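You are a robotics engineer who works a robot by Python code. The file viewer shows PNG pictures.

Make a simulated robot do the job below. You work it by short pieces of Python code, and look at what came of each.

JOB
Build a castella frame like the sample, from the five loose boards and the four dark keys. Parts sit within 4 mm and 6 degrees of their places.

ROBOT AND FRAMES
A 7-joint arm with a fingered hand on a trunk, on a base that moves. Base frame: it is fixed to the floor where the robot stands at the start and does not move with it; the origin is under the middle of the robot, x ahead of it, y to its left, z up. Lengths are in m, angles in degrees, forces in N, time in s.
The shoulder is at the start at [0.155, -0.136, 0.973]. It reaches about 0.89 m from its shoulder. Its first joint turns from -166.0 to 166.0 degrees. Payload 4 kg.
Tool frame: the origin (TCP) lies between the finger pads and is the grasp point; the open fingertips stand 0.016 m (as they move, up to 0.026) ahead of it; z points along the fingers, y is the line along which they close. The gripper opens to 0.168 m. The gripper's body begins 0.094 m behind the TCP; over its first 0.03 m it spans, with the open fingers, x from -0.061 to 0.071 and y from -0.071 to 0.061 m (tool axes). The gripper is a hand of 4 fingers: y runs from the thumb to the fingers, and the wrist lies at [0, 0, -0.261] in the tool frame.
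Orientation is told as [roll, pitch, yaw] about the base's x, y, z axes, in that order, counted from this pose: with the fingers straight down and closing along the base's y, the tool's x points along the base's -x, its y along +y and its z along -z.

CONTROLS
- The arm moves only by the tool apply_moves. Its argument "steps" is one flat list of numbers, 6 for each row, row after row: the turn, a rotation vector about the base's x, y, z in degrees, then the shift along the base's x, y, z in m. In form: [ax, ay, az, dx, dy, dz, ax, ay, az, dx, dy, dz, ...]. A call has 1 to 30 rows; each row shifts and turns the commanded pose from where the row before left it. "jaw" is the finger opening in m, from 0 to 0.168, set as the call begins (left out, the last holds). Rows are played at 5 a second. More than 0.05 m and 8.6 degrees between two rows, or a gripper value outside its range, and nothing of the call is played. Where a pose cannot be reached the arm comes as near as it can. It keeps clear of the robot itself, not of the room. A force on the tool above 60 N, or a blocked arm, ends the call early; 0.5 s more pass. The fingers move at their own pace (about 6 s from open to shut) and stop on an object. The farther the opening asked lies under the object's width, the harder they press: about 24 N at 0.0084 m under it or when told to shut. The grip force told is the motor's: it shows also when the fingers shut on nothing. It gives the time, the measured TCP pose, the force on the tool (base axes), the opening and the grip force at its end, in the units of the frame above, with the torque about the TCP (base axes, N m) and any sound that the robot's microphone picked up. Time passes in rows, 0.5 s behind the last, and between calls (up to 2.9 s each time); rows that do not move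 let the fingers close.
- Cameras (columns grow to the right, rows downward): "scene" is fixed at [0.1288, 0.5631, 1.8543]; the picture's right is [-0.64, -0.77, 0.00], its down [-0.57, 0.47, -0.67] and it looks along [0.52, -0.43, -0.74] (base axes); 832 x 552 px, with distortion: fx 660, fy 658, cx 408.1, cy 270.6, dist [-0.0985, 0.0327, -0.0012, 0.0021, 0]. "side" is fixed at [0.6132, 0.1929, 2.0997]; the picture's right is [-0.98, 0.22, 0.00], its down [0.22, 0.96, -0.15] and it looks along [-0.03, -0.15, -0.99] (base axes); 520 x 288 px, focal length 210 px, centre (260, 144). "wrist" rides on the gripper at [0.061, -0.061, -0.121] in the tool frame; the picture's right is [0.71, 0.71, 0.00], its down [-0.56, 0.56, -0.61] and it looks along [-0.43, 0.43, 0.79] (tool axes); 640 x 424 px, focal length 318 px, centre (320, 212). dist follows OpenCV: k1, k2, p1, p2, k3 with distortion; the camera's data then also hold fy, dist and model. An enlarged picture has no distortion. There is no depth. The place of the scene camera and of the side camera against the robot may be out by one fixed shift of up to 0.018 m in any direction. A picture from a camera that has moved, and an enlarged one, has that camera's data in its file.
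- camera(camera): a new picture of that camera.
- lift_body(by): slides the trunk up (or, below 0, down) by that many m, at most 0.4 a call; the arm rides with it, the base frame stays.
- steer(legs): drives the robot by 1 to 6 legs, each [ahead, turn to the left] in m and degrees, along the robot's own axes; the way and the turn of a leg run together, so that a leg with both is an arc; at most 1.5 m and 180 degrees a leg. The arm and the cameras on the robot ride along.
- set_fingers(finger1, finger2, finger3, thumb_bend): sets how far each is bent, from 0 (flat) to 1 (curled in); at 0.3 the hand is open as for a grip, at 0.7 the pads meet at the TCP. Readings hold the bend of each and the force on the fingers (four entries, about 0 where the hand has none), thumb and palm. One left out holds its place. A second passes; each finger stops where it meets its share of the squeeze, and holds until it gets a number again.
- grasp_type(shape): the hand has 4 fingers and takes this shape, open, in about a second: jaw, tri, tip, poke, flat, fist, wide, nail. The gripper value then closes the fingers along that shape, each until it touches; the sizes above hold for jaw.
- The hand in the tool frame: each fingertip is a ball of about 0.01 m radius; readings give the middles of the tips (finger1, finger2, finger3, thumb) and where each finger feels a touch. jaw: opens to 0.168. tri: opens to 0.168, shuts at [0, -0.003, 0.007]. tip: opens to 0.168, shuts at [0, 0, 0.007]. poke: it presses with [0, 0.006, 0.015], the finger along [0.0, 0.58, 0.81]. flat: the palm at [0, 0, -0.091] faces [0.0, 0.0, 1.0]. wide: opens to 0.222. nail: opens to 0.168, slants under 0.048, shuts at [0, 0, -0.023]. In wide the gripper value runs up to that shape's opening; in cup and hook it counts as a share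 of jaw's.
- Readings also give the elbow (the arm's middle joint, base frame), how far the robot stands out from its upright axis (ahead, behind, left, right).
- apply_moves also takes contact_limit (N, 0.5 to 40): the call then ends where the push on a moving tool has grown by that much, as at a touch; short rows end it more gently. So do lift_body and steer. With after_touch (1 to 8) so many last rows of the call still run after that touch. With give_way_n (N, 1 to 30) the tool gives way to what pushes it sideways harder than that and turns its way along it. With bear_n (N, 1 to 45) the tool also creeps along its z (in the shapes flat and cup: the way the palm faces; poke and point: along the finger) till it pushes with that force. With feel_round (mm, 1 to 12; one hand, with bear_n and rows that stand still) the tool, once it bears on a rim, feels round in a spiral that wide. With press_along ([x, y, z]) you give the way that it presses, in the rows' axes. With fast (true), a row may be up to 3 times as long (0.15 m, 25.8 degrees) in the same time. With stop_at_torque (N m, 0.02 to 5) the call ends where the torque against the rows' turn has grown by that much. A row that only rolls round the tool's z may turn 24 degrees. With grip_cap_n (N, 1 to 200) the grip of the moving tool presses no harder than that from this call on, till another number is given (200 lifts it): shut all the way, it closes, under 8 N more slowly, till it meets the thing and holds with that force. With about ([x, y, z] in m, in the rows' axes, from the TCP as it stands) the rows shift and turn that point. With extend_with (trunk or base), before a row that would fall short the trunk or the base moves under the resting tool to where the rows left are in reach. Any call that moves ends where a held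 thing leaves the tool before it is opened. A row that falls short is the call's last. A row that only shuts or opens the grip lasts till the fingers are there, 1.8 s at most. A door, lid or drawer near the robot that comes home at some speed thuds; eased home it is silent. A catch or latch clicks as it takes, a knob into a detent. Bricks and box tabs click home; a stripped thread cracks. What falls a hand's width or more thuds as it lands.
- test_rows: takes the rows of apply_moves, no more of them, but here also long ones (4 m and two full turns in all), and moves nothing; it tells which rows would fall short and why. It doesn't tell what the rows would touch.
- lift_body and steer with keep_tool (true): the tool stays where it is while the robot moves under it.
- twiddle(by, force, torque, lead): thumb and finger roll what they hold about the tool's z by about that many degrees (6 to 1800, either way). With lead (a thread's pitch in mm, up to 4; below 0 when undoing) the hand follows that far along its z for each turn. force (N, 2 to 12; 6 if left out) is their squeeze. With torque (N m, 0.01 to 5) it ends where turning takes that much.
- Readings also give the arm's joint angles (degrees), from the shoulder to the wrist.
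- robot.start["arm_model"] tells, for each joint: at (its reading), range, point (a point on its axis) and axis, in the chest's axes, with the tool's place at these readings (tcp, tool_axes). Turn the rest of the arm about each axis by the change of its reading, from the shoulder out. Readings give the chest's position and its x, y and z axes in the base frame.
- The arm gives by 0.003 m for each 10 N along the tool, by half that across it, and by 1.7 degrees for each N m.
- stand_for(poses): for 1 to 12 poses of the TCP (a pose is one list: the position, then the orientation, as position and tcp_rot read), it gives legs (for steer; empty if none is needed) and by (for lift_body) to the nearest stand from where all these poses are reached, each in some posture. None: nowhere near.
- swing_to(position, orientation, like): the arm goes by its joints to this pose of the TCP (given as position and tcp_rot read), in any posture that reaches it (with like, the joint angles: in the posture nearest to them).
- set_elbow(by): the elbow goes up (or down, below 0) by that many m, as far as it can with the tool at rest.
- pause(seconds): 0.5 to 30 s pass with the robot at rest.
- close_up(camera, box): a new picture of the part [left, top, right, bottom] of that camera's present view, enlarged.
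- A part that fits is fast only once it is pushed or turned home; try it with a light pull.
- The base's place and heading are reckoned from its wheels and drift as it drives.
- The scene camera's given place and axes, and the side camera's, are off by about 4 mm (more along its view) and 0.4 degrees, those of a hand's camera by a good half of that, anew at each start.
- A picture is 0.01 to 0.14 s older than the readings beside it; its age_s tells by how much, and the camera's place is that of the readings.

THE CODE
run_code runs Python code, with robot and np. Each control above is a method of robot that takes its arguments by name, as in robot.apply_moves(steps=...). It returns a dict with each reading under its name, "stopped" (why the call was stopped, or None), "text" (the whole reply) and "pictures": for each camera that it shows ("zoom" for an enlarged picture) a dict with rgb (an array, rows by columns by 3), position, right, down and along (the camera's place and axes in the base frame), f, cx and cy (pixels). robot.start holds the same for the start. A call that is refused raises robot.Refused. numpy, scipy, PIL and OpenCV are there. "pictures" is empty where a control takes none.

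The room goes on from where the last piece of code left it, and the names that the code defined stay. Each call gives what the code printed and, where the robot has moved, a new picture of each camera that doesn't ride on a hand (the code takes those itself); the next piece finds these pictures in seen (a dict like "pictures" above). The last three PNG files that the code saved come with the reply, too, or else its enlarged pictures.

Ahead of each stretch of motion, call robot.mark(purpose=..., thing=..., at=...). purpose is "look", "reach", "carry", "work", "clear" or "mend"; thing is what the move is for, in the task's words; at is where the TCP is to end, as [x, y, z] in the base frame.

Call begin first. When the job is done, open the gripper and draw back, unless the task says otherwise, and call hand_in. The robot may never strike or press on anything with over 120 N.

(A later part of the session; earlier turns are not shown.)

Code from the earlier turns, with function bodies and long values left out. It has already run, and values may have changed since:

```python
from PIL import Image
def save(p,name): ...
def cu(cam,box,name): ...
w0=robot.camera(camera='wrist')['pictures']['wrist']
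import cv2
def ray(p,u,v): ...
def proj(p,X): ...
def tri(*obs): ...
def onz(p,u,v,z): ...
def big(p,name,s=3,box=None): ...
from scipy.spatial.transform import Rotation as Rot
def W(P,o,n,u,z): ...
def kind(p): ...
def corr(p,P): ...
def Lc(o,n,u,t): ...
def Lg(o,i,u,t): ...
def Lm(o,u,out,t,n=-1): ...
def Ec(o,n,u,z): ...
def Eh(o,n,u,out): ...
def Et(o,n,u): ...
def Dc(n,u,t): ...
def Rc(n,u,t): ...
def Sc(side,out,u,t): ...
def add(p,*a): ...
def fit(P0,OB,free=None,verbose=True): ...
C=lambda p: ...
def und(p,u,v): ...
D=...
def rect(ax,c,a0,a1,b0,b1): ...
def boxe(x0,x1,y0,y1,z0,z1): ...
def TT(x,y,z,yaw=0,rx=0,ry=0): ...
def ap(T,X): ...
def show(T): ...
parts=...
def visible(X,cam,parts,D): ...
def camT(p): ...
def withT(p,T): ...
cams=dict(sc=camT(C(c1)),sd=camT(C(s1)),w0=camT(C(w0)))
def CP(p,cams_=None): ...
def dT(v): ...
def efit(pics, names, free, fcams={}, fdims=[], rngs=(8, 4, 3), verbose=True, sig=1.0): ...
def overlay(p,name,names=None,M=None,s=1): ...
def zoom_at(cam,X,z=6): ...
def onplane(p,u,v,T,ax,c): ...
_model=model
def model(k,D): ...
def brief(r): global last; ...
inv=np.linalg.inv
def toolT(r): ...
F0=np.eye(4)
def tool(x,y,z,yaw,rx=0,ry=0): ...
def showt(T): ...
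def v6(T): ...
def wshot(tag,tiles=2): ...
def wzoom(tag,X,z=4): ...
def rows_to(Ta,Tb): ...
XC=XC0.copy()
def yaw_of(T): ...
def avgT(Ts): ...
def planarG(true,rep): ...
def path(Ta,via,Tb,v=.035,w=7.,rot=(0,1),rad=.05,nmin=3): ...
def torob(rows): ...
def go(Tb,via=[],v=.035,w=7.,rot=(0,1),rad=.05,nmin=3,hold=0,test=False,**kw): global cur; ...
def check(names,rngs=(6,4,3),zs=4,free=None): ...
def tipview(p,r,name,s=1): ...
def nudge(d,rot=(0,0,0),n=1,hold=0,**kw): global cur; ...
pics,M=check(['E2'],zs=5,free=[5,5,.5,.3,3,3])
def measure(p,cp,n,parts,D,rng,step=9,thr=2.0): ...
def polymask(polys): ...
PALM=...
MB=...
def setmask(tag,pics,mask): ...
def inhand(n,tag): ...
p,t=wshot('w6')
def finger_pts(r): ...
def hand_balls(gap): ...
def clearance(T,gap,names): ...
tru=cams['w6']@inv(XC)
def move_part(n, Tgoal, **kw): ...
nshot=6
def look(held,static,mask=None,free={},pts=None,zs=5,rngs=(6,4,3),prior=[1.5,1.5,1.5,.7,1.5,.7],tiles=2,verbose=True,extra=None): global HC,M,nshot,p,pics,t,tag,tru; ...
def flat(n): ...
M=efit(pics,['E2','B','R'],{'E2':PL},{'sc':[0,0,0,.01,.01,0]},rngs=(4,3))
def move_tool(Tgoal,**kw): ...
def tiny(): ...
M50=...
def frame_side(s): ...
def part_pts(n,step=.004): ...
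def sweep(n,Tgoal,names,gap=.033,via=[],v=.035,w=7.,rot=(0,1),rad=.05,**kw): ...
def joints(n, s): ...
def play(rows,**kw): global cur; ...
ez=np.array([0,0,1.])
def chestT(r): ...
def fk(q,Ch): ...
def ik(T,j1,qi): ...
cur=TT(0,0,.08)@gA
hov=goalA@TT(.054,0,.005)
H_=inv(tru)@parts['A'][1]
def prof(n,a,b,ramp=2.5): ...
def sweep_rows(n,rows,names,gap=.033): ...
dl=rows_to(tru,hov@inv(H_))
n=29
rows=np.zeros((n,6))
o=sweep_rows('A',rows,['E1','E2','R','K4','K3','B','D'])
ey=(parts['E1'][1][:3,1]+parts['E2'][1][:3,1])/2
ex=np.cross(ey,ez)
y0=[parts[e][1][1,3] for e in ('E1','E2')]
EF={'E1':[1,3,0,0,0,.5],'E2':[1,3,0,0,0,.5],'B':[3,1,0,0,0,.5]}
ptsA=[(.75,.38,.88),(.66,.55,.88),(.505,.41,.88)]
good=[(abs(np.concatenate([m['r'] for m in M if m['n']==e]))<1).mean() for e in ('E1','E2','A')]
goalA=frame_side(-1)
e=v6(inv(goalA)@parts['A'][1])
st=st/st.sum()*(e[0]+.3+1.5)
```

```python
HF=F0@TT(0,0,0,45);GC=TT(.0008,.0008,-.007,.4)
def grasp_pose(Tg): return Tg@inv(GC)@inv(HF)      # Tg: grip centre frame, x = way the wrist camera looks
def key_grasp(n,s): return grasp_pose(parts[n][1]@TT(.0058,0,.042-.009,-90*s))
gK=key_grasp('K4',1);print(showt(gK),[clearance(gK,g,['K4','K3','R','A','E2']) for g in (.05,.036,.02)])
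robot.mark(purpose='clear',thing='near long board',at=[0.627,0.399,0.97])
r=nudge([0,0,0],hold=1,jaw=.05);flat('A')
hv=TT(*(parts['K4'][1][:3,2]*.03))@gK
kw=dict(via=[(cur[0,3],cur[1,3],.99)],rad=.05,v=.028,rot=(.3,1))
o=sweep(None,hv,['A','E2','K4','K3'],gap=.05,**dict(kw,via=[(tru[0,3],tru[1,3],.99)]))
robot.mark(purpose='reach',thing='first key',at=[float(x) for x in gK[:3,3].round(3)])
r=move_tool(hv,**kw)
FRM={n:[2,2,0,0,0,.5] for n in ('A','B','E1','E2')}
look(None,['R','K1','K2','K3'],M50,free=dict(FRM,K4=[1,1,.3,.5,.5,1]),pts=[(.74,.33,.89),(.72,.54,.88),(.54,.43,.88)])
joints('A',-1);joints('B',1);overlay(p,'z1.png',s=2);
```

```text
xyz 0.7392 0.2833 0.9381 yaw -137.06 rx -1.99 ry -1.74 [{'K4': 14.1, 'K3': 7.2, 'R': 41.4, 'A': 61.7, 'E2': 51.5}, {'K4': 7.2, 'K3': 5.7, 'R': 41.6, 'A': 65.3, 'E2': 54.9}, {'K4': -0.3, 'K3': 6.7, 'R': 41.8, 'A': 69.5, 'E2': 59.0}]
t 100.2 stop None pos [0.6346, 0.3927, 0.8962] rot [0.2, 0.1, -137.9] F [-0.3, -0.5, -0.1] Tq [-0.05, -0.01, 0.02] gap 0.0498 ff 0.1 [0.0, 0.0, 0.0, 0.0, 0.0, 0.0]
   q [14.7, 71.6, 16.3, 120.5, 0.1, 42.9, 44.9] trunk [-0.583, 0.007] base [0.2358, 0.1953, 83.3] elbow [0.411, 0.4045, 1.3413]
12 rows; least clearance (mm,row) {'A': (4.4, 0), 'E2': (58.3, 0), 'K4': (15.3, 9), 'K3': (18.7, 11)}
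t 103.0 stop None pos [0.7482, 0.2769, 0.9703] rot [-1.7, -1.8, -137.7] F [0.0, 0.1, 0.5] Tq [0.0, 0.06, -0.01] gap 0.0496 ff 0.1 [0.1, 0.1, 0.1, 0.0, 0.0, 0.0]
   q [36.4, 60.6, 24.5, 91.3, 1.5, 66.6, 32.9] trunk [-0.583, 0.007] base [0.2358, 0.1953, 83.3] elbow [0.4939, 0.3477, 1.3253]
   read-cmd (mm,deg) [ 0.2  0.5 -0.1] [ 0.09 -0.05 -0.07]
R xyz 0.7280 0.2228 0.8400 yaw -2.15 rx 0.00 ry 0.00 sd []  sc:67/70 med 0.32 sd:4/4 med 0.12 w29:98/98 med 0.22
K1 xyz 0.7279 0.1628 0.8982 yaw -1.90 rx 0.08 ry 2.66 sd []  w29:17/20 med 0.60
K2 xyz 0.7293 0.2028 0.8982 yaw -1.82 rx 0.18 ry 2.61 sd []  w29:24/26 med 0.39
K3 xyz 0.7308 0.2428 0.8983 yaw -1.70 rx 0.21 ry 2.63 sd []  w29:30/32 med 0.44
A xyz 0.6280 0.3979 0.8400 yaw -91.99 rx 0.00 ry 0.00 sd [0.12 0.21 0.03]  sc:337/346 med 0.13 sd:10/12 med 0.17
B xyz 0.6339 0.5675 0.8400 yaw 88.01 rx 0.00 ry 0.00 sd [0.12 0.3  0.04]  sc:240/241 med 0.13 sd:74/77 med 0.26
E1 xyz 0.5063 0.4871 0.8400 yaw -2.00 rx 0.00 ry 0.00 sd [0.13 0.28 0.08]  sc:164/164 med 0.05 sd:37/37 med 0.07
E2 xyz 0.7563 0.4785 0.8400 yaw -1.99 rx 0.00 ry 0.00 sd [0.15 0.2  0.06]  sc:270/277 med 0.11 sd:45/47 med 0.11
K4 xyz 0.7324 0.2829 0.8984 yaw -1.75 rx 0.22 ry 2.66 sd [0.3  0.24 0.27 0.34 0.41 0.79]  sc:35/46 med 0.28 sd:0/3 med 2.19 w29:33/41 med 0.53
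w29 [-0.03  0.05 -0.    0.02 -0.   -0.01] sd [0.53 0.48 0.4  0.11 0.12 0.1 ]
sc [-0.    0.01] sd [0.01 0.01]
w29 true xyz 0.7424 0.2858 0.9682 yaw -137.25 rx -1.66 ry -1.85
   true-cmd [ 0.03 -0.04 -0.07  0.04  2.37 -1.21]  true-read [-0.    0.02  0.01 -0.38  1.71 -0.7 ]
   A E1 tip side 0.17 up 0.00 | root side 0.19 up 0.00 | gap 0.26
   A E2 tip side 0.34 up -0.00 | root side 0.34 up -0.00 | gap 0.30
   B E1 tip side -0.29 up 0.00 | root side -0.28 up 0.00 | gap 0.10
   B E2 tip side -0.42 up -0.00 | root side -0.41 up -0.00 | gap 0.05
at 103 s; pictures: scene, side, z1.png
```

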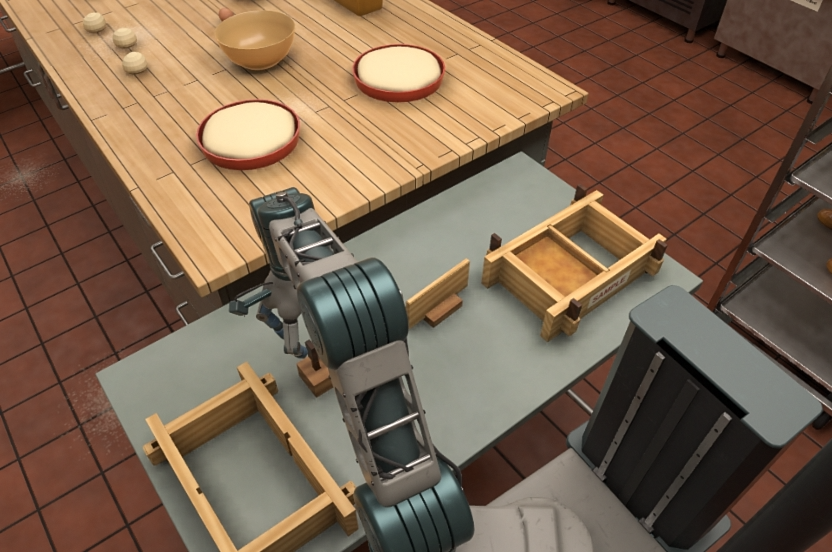

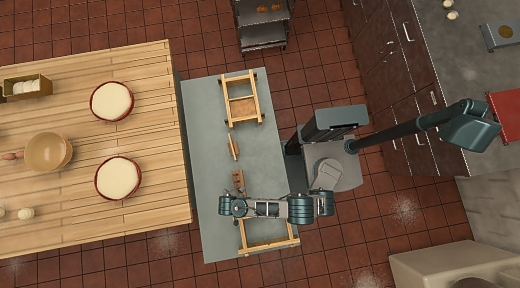

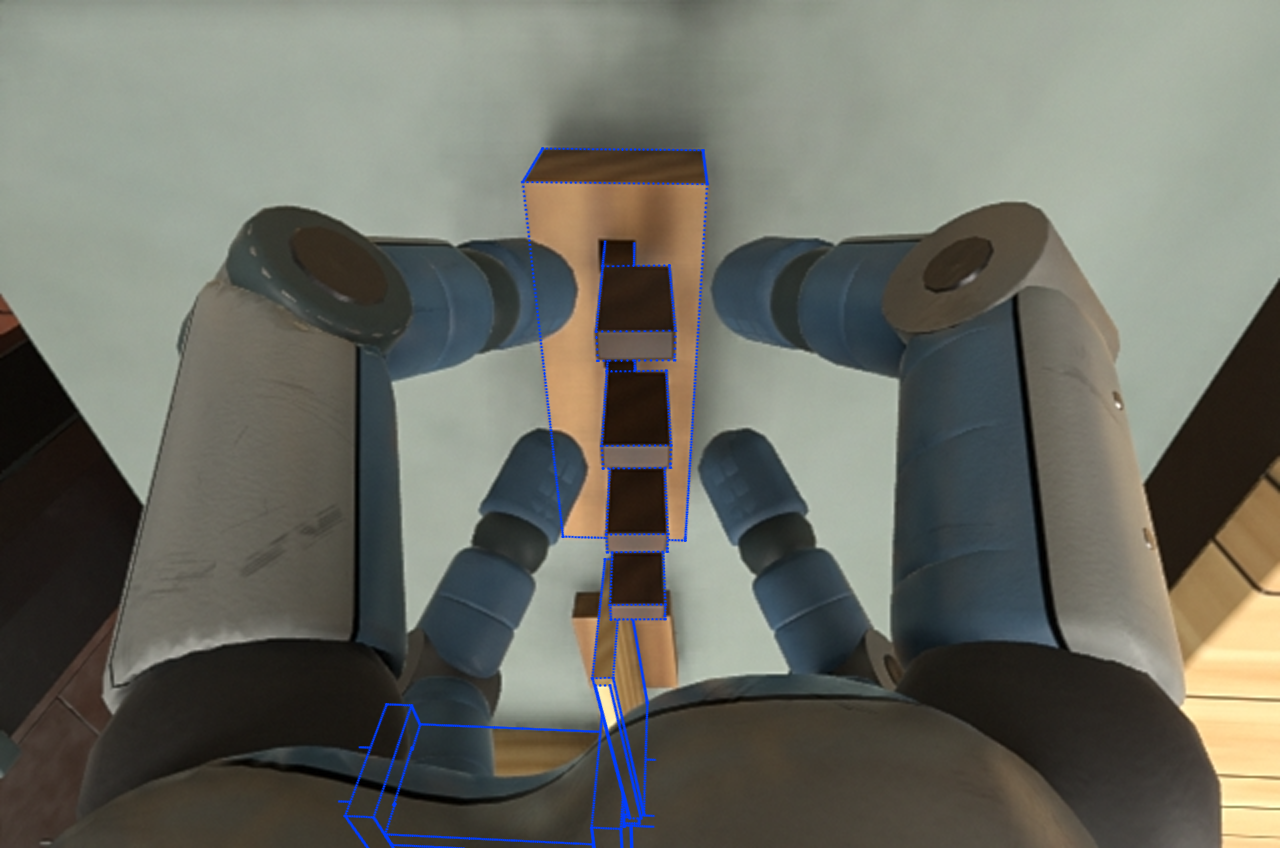

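```python
gK=key_grasp('K4',1)
r=move_tool(gK,v=.01,jaw=.036)
def handmask(gap,far=True):
    m=polymask([PALM]);cp=dict(withT(w0,XC),f=w0['f']*2,cx=643.5,cy=424);Bs=hand_balls(gap)
    for b in Bs:
        if not far and (b[0]<0 or b[1]>0): continue
        u,v=proj(cp,b[:3]);z=(b[:3]-cp['position'])@cp['along']
        cv2.circle(m,(int(u),int(v)),int(cp['f']*b[3]/z*np.linalg.norm(b[:3]-cp['position'])/z)+2,0,-1)
    return m
look(None,['R','K2','K3','A','E2'],handmask(.036),free=dict(K4=[1,1,.3,.5,.5,1]),pts=[(.74,.31,.91)])
print('goal-true',(rows_to(tru,gK)*[1,1,1,1e3,1e3,1e3]).round(2));overlay(p,'z1.png',s=2);overlay(pics[0],'z2.png');
```

```text
t 104.6 stop None pos [0.7445, 0.2744, 0.9395] rot [-2.2, -1.9, -137.7] F [-0.6, 0.8, -0.5] Tq [0.03, 0.0, -0.01] gap 0.036 ff 0.0 [0.0, 0.0, 0.0, 0.0, 0.1, 0.0]
   q [35.9, 61.9, 26.9, 94.1, 0.9, 61.9, 32.6] trunk [-0.583, 0.007] base [0.2358, 0.1953, 83.3] elbow [0.5036, 0.3386, 1.318]
   read-cmd (mm,deg) [-0.3  0.4 -0.8] [ 0.06  0.2  -0.2 ]
R xyz 0.7280 0.2228 0.8400 yaw -2.15 rx 0.00 ry 0.00 sd []  sc:59/66 med 0.29 sd:25/25 med 0.15 w30:86/86 med 0.30
K2 xyz 0.7293 0.2028 0.8982 yaw -1.82 rx 0.18 ry 2.61 sd []  sd:4/5 med 0.73 w30:26/28 med 0.41
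K3 xyz 0.7308 0.2428 0.8983 yaw -1.70 rx 0.21 ry 2.63 sd []  sd:1/3 med 1.82 w30:25/31 med 0.48
A xyz 0.6280 0.3979 0.8400 yaw -91.99 rx 0.00 ry 0.00 sd []  sc:102/103 med 0.14 sd:24/26 med 0.09
E2 xyz 0.7563 0.4785 0.8400 yaw -1.99 rx 0.00 ry 0.00 sd []  sc:80/82 med 0.11 sd:16/17 med 0.10
K4 xyz 0.7323 0.2829 0.8984 yaw -1.84 rx 0.25 ry 2.69 sd [0.26 0.24 0.26 0.34 0.38 0.78]  sc:33/41 med 0.30 sd:1/2 med 1.28 w30:34/39 med 0.42
w30 [-0.02  0.02 -0.05  0.02 -0.02  0.05] sd [0.46 0.41 0.34 0.11 0.12 0.11]
sc [-0.    0.01] sd [0. 0.]
w30 true xyz 0.7380 0.2827 0.9380 yaw -137.18 rx -2.19 ry -1.91
   true-cmd [ 0.04  0.2  -0.13 -1.26  1.73 -1.32]  true-read [ 0.02 -0.01 -0.01 -0.6   1.37  0.21]
goal-true [-0.01 -0.24  0.06  1.3   0.64  0.11]
at 105 s; pictures: scene, side, z1.png, z2.png
```

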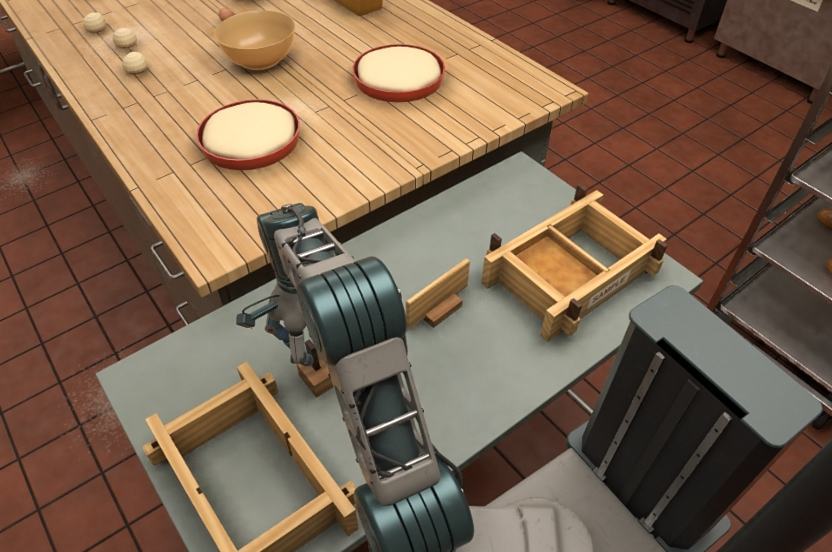

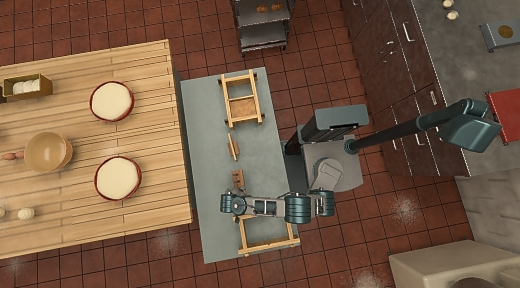

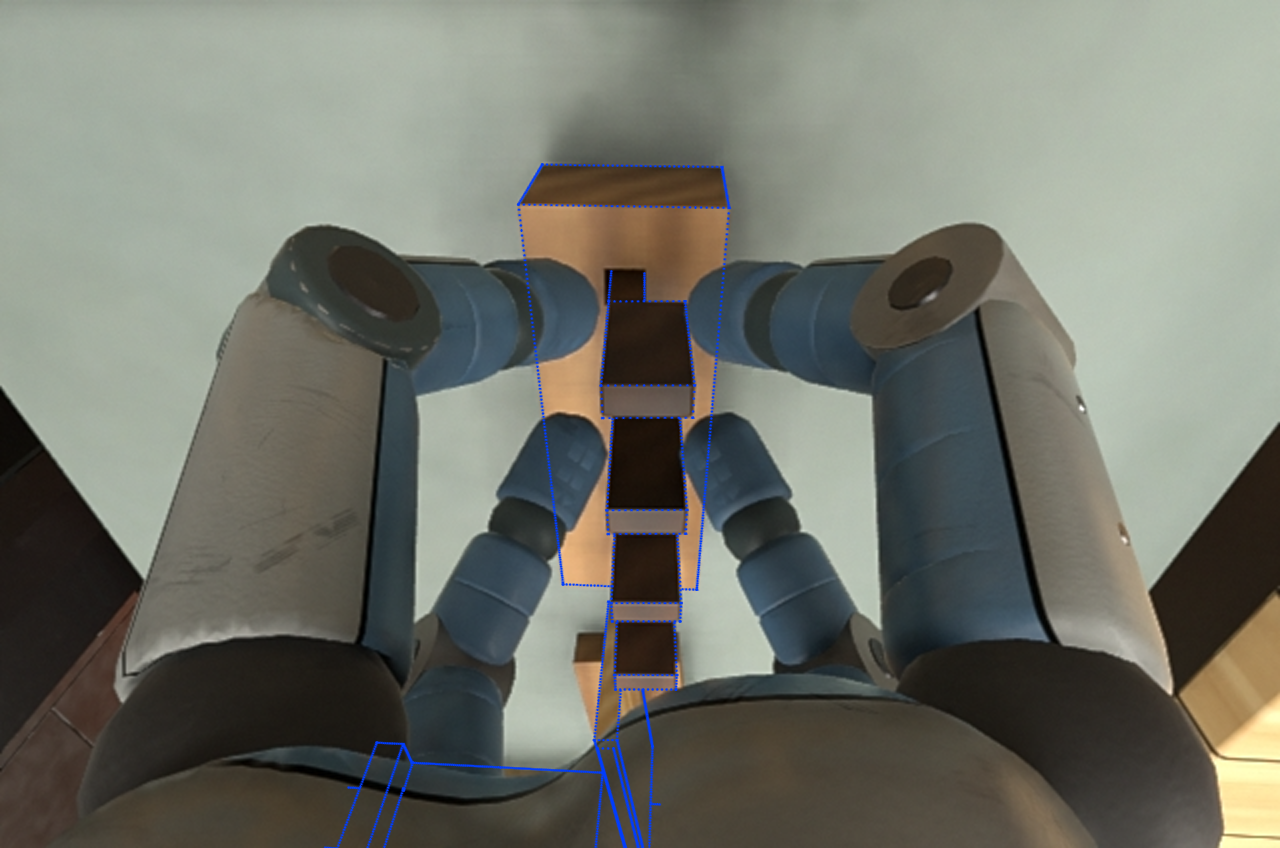

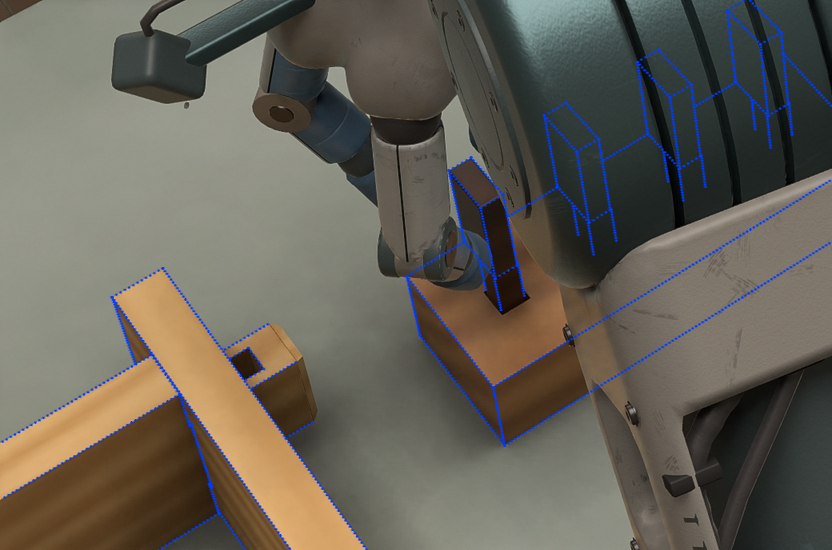

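```python
r=nudge([.0012,.0005,0],hold=5,jaw=.0122);print(r['fingertips'],r.get('touch'),r.get('mean force'))
MK=handmask(.016);K4r=parts['K4'][1].copy()
look(None,['R','K2','K3','A','E2'],MK,free=dict(K4=[2,2,1.5,2,2,3]),pts=[(.74,.31,.91)],rngs=(8,5,3))
print('in hand',show(inhand('K4',tag)));print('key moved',v6(inv(K4r)@parts['K4'][1]))
z=wzoom(tag,ap(parts['K4'][1],[.006,0,.02]),4);overlay(z,'z1.png',s=2);overlay(pics[0],'z2.png');
```

```text
t 106.1 stop None pos [0.7449, 0.2754, 0.9391] rot [-2.2, -1.9, -137.7] F [0.3, 0.3, -0.4] Tq [0.03, 0.01, -0.03] gap 0.0195 ff 21.2 [20.1, 19.9, 20.9, 0.0, 20.6, 0.1]
   q [35.9, 61.8, 27.0, 93.9, 0.8, 61.9, 32.7] trunk [-0.583, 0.007] base [0.2358, 0.1953, 83.3] elbow [0.5036, 0.3386, 1.318]
[[0.0166, -0.0001, 0.0048], [-0.0007, 0.0161, 0.005], [-0.016, -0.0002, 0.0043], [0.0002, -0.0162, 0.005]] [[0.0123, 0.0042, 0.005], [0.0032, 0.0108, 0.0045], [-0.0113, -0.0038, 0.0049], [-0.004, -0.0108, 0.0054]] [0.16, -0.17, -0.07]
R xyz 0.7280 0.2228 0.8400 yaw -2.15 rx 0.00 ry 0.00 sd []  sc:62/67 med 0.28 sd:27/27 med 0.17 w31:73/74 med 0.15
K2 xyz 0.7293 0.2028 0.8982 yaw -1.82 rx 0.18 ry 2.61 sd []  sd:4/5 med 0.71 w31:23/28 med 0.26
K3 xyz 0.7308 0.2428 0.8983 yaw -1.70 rx 0.21 ry 2.63 sd []  sd:1/3 med 1.83 w31:16/18 med 0.27
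A xyz 0.6280 0.3979 0.8400 yaw -91.99 rx 0.00 ry 0.00 sd []  sc:102/103 med 0.14 sd:21/24 med 0.10
E2 xyz 0.7563 0.4785 0.8400 yaw -1.99 rx 0.00 ry 0.00 sd []  sc:81/82 med 0.11 sd:16/17 med 0.09
K4 xyz 0.7333 0.2829 0.8992 yaw -2.15 rx 0.73 ry 3.46 sd [0.94 0.48 0.99 0.6  1.21 1.88]  sc:26/33 med 0.54 sd:0/2 med 2.28 w31:7/7 med 0.11
w31 [-0.06  0.03  0.05  0.02 -0.01  0.01] sd [0.49 0.44 0.35 0.12 0.13 0.1 ]
sc [-0.    0.01] sd [0. 0.]
w31 true xyz 0.7388 0.2835 0.9380 yaw -137.24 rx -2.11 ry -1.91
   true-cmd [-0.02  0.14 -0.19 -1.65  2.03 -1.31]  true-read [-0.02 -0.03  0.01  0.28  0.66  0.05]
in hand xyz 0.0009 -0.0035 -0.0390 yaw 90.12 rx 0.59 ry 0.62
key moved [ 1.04 -0.03  0.8   0.5   0.77 -0.31]
at 106 s; pictures: scene, side, z1.png, z2.png
```

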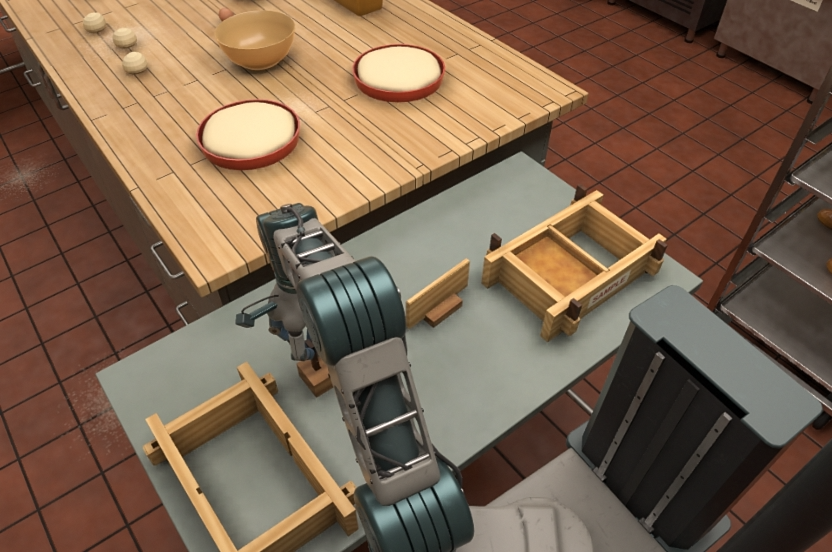

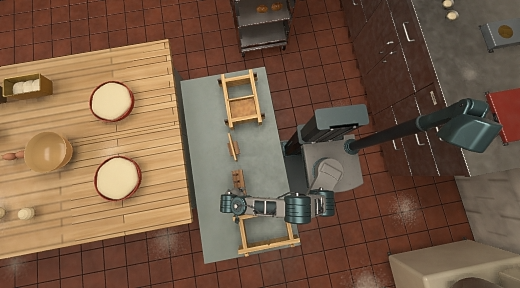

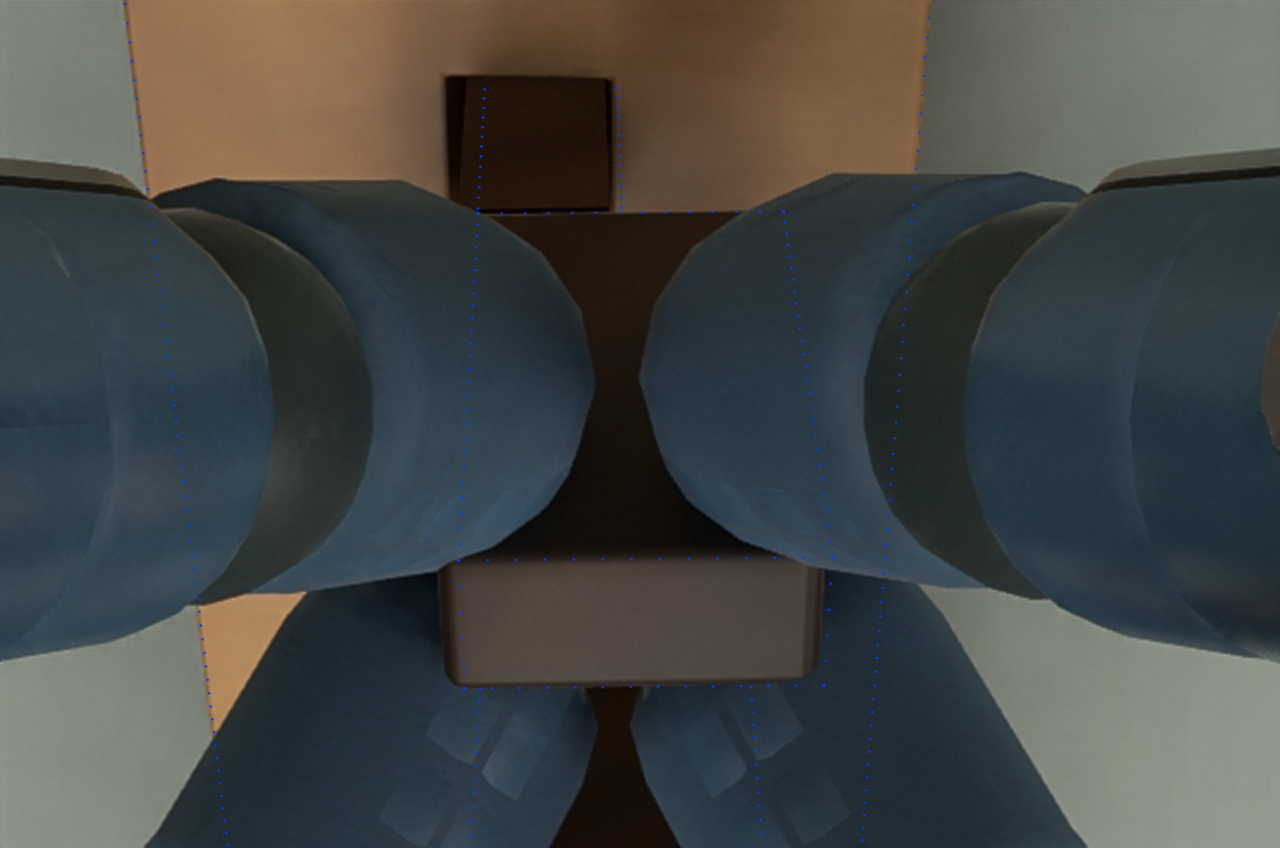

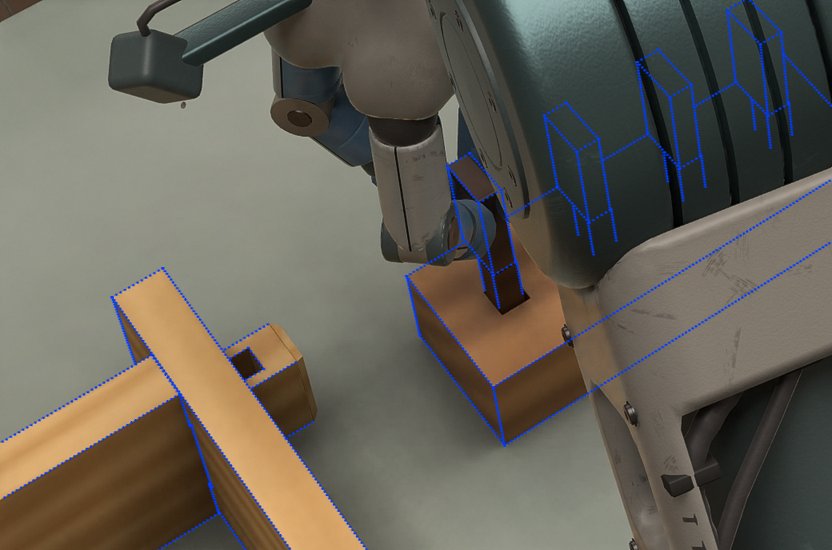

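```python
parts['K4'][1]=K4r@TT(.0002,0,.0012);HC=inv(cams[tag])@parts['K4'][1]
def key_goal(e,s): return parts[e][1]@TT(0,s*.1007,.06,90*s)
def key_carry(n,goal,zc=.992,N=27,out=.004,zh=.066):
    H=inv(tru)@parts[n][1];dl=rows_to(tru,goal@TT(out,0,zh)@inv(H));ax=parts[n][1][:3,2];up=(zc-parts[n][1][2,3])*ax/ax[2]
    rows=np.zeros((N,6));rows[:,:3]=prof(N,6,N-6)[:,None]*dl[:3]
    rows[:,3:]=prof(N,0,10,4)[:,None]*up
    rows[:,3:5]+=prof(N,6,N-5,4)[:,None]*(dl[3:5]-up[:2]);rows[:,5]+=prof(N,N-7,N,3)*(dl[5]-up[2]);return rows
gk=key_goal('E2',1);rows=key_carry('K4',gk)
o=sweep_rows('K4',rows,['A','B','E2','K3'],gap=.014)
robot.mark(purpose='carry',thing='first key',at=[0.76,0.585,0.94])
r=play(rows)
nshot+=1;tag='w%d'%nshot;p,t=wshot(tag);parts['K4'][1]=cams[tag]@HC;setmask(tag,[p]+t,MK)
efit([p],['B','E2'],{},{tag:[3,3,3,.2,.2,.2]},rngs=(6,4,3),verbose=False);efit(t,['B','E2'],{},{tag:[2,2,2,.15,.15,.15]},rngs=(4,3));parts['K4'][1]=cams[tag]@HC
overlay(p,'z1.png',s=1);z=wzoom(tag,ap(parts['K4'][1],[0,0,-.01]),3);overlay(z,'z2.png',s=2)
q=zoom_at('scene',ap(parts['K4'][1],[0,0,-.02]),6);q2=zoom_at('side',ap(parts['K4'][1],[0,0,-.02]),8)
Image.fromarray(np.vstack([overlay(q,None),overlay(q2,None,s=1.6)])).save('z3.png')
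```

```text
27 rows; max step 0.0254 7.13 least clearance {'A': (19.9, 12), 'B': (5.0, 24), 'E2': (14.3, 26), 'K3': (7.6, 0)} to J1 0.45
t 111.7 stop None pos [0.7686, 0.5788, 1.0072] rot [-0.1, 0.0, -47.7] F [-1.0, 0.5, 0.5] Tq [-0.02, -0.01, 0.0] gap 0.0191 ff 20.1 [19.0, 18.6, 18.8, 0.0, 18.1, 0.0]
   q [32.4, 26.1, 33.8, 69.2, -0.1, 77.0, -17.3] trunk [-0.583, 0.007] base [0.2358, 0.1953, 83.3] elbow [0.509, 0.459, 1.2952]
B xyz 0.6339 0.5675 0.8400 yaw 88.01 rx 0.00 ry 0.00 sd []  w32:214/216 med 0.06
E2 xyz 0.7563 0.4785 0.8400 yaw -1.99 rx 0.00 ry 0.00 sd []  w32:135/144 med 0.14
w32 [ 0.34  0.33 -0.72  0.07 -0.03 -0.1 ] sd [0.36 0.45 0.69 0.11 0.09 0.07]
at 112 s; pictures: scene, side, z1.png, z2.png, z3.png
```

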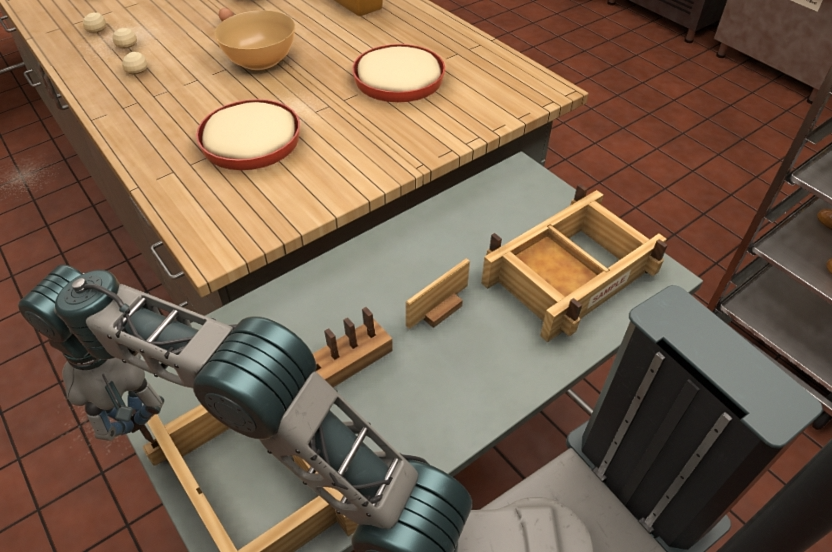

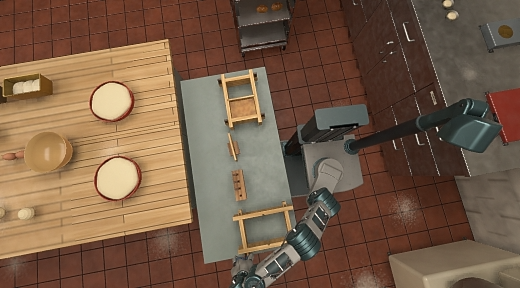

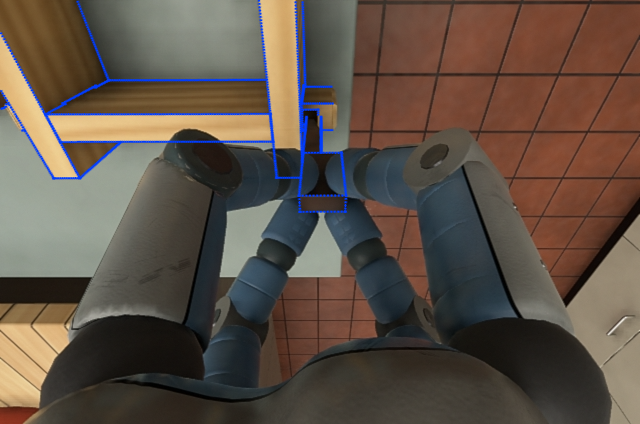

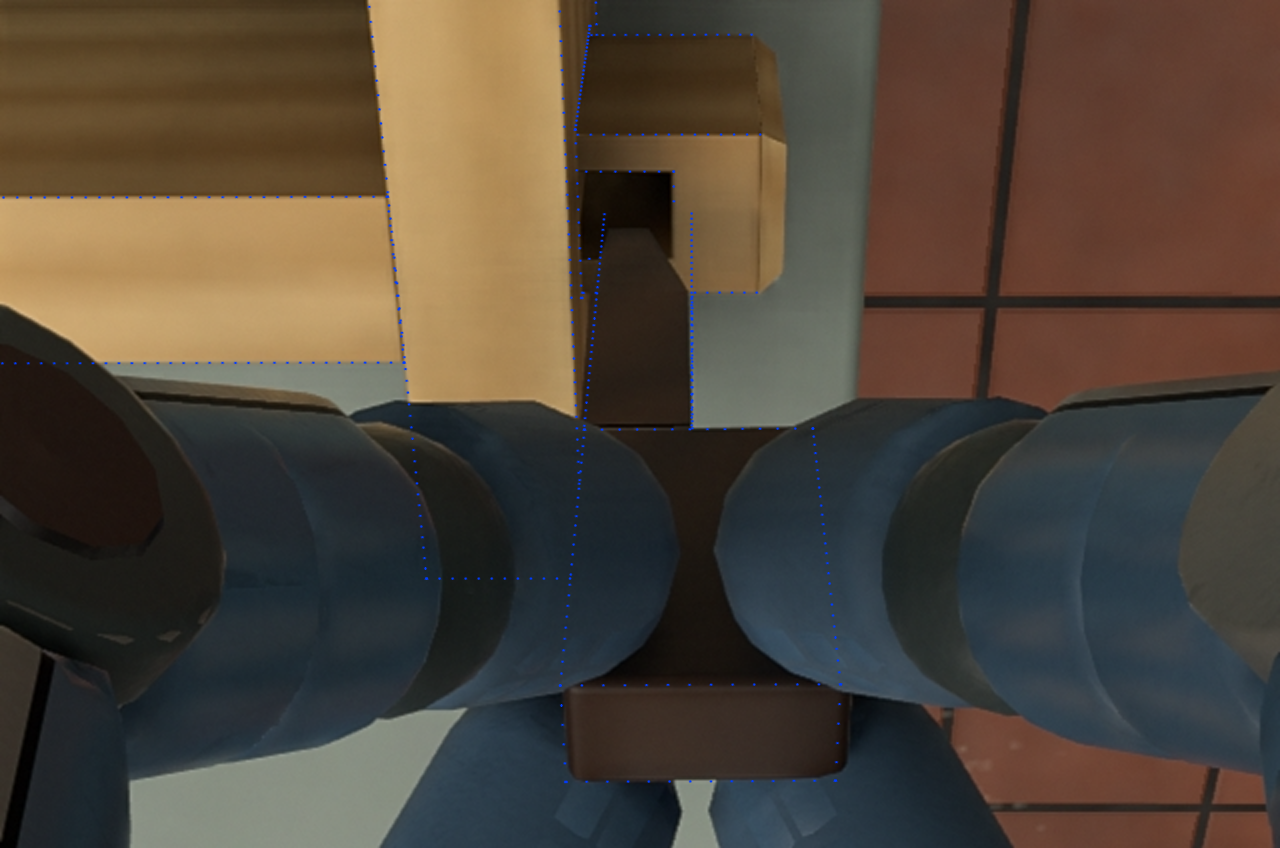

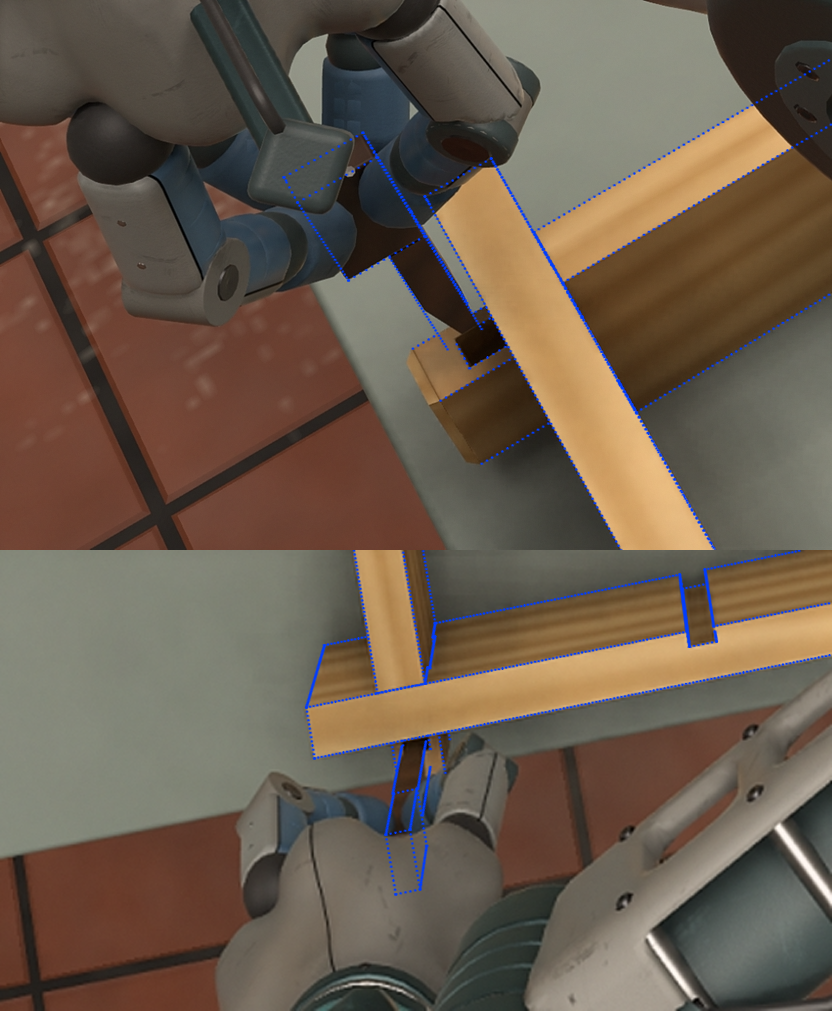

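```python
def bright(p,s=1,g=.55): return cv2.resize((255*(np.asarray(p['rgb'])/255.)**g).astype(np.uint8),None,fx=s,fy=s,interpolation=cv2.INTER_CUBIC)
Xk=ap(parts['K4'][1],[0,0,-.03])
z6=wzoom(tag,Xk,6);q6=zoom_at('scene',Xk,14);q7=zoom_at('side',Xk,16)
Image.fromarray(bright(z6,1.5)).save('z1.png');Image.fromarray(bright(q6)).save('z2.png');Image.fromarray(bright(q7,2)).save('z3.png')
```

```text
at 112 s; pictures: z1.png, z2.png, z3.png
```

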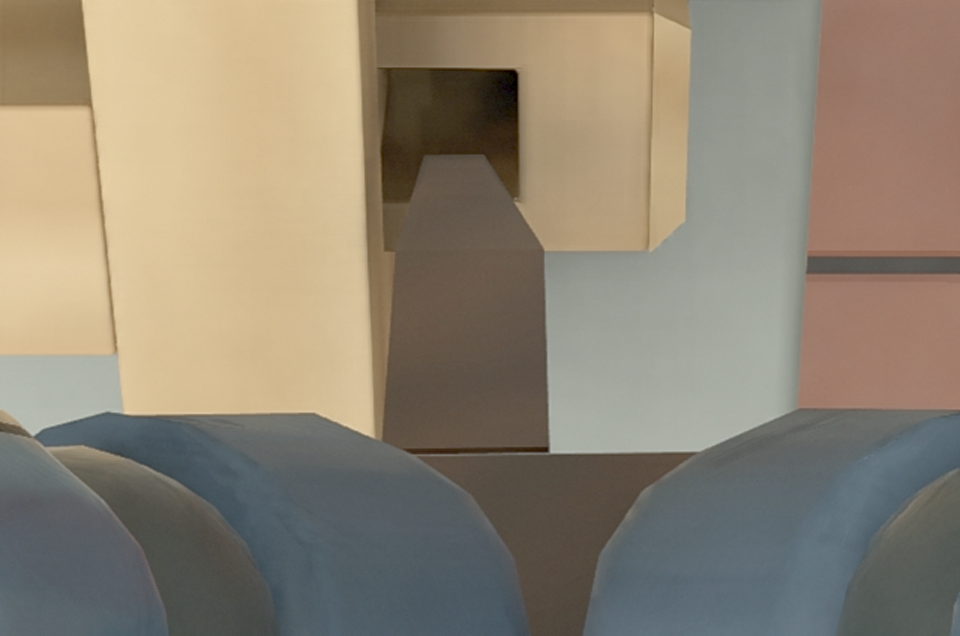

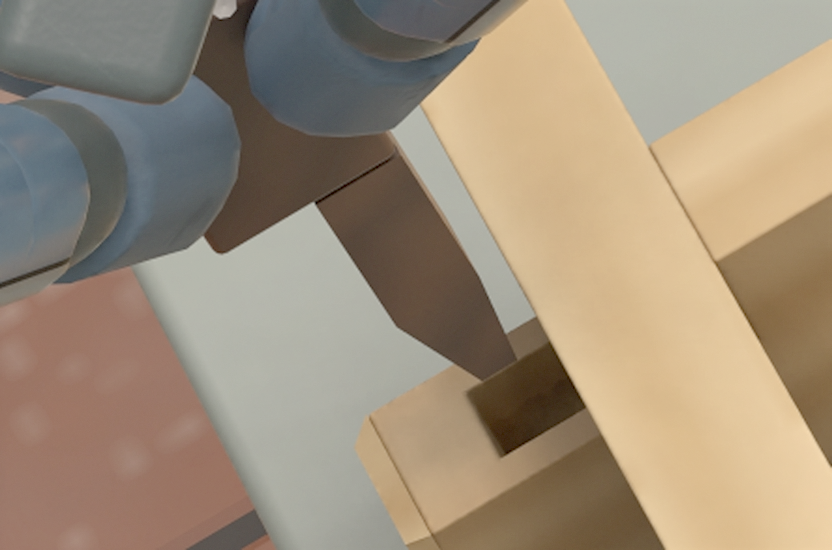

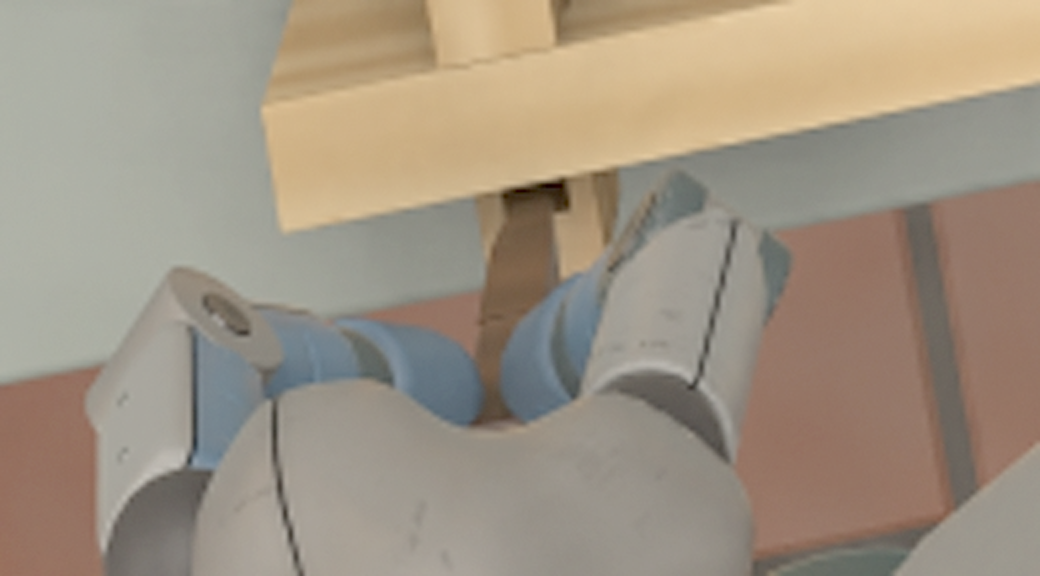

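```python
D.update(ks=.0104,kst=.010,kS=.032,kL=.052,ka=.0015,kb=.004,kc=.002,kh=.0218,kt=.0094,kH=.0415,kx=.0001)
def model(k,D):
    if k=='K':
        d=type('d',(),D);a=d.ks/2;b=d.kst/2
        h=(-a+d.kx,-a+d.kh,-d.kt/2,d.kt/2,0,d.kH);s=(-a,a,-b,b,-d.kS,0);tp=(-a+d.ka,a-d.kb,-b+d.kc,b-d.kc)
        E=boxe(*h)+boxe(*s)[8:]+rect(2,-d.kL,*tp)+[([s[i],s[j],-d.kS],[tp[i],tp[j],-d.kL]) for i in (0,1) for j in (2,3)]
        mid=tuple((np.array(tp)+s[:4])/2)
        return np.array(E,float),np.array([h,s,(*tp,-d.kL,0),(*mid,-(d.kL+d.kS)/2,0)],float)
    return _model(k,D)
def f2(zp,pts,s): return [(int(640+(u/s-zp['cx'])/zp['f']*p['f']*2),int(424+(v/s-zp['cy'])/zp['f']*p['f']*2)) for u,v in pts]
MK=handmask(.014)
cv2.fillPoly(MK,[np.array(f2(z,[(330,380),(560,385),(620,435),(770,435),(840,385),(1080,380),(1080,250),(330,250)],2),np.int32),np.array(f2(z,[(545,705),(640,672),(770,672),(865,705),(865,795),(545,795)],2),np.int32)],1)
setmask(tag,[p,z,z6]+t,MK)
KP=[1,1,.7,1.5,1.5,1.5]
M=efit([z,z6,q,q2]+t,['K4','B','E2'],{'K4':KP},{tag:[1,1,1,.1,.1,.1],'sc':[0,0,0,.01,.01,0]},['ks','kS','kL','ka','kb','kc','kh','kx'],rngs=(8,5,3))
tru=cams[tag]@inv(XC);HC=inv(cams[tag])@parts['K4'][1]
print('in hand',show(inhand('K4',tag)),' err',v6(inv(gk)@parts['K4'][1]),'tip',ap(inv(gk)@parts['K4'][1],[0,0,-.052])*1e3)
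overlay(z,'z1.png',M=M,s=1.5);overlay(q6,'z2.png');overlay(q7,'z3.png',s=2);
```

```text
K4 xyz 0.7593 0.5818 0.9663 yaw 88.72 rx 0.57 ry 0.46 sd [0.12 0.32 0.57 0.27 0.31 0.6 ]  sc:39/49 med 0.48 sd:6/7 med 0.51 w32:126/141 med 0.21
B xyz 0.6339 0.5675 0.8400 yaw 88.01 rx 0.00 ry 0.00 sd []  sc:143/146 med 0.23 sd:109/113 med 0.25 w32:458/467 med 0.12
E2 xyz 0.7563 0.4785 0.8400 yaw -1.99 rx 0.00 ry 0.00 sd []  sc:138/147 med 0.16 sd:30/32 med 0.26 w32:267/299 med 0.18
w32 [ 0.11  0.24 -0.38  0.03 -0.01 -0.02] sd [0.27 0.29 0.41 0.07 0.07 0.04]
sc [-0. -0.] sd [0. 0.]
{'ks': 10.5, 'kS': 32.07, 'kL': 52.15, 'ka': 1.36, 'kb': 3.52, 'kc': 1.99, 'kh': 21.61, 'kx': 0.8}
in hand xyz 0.0011 -0.0045 -0.0390 yaw 90.85 rx 0.42 ry 0.32  err [ 2.7   0.56 66.35  0.57  0.47  0.71] tip [ 2.2703  1.078  14.3527]
at 112 s; pictures: z1.png, z2.png, z3.png
```

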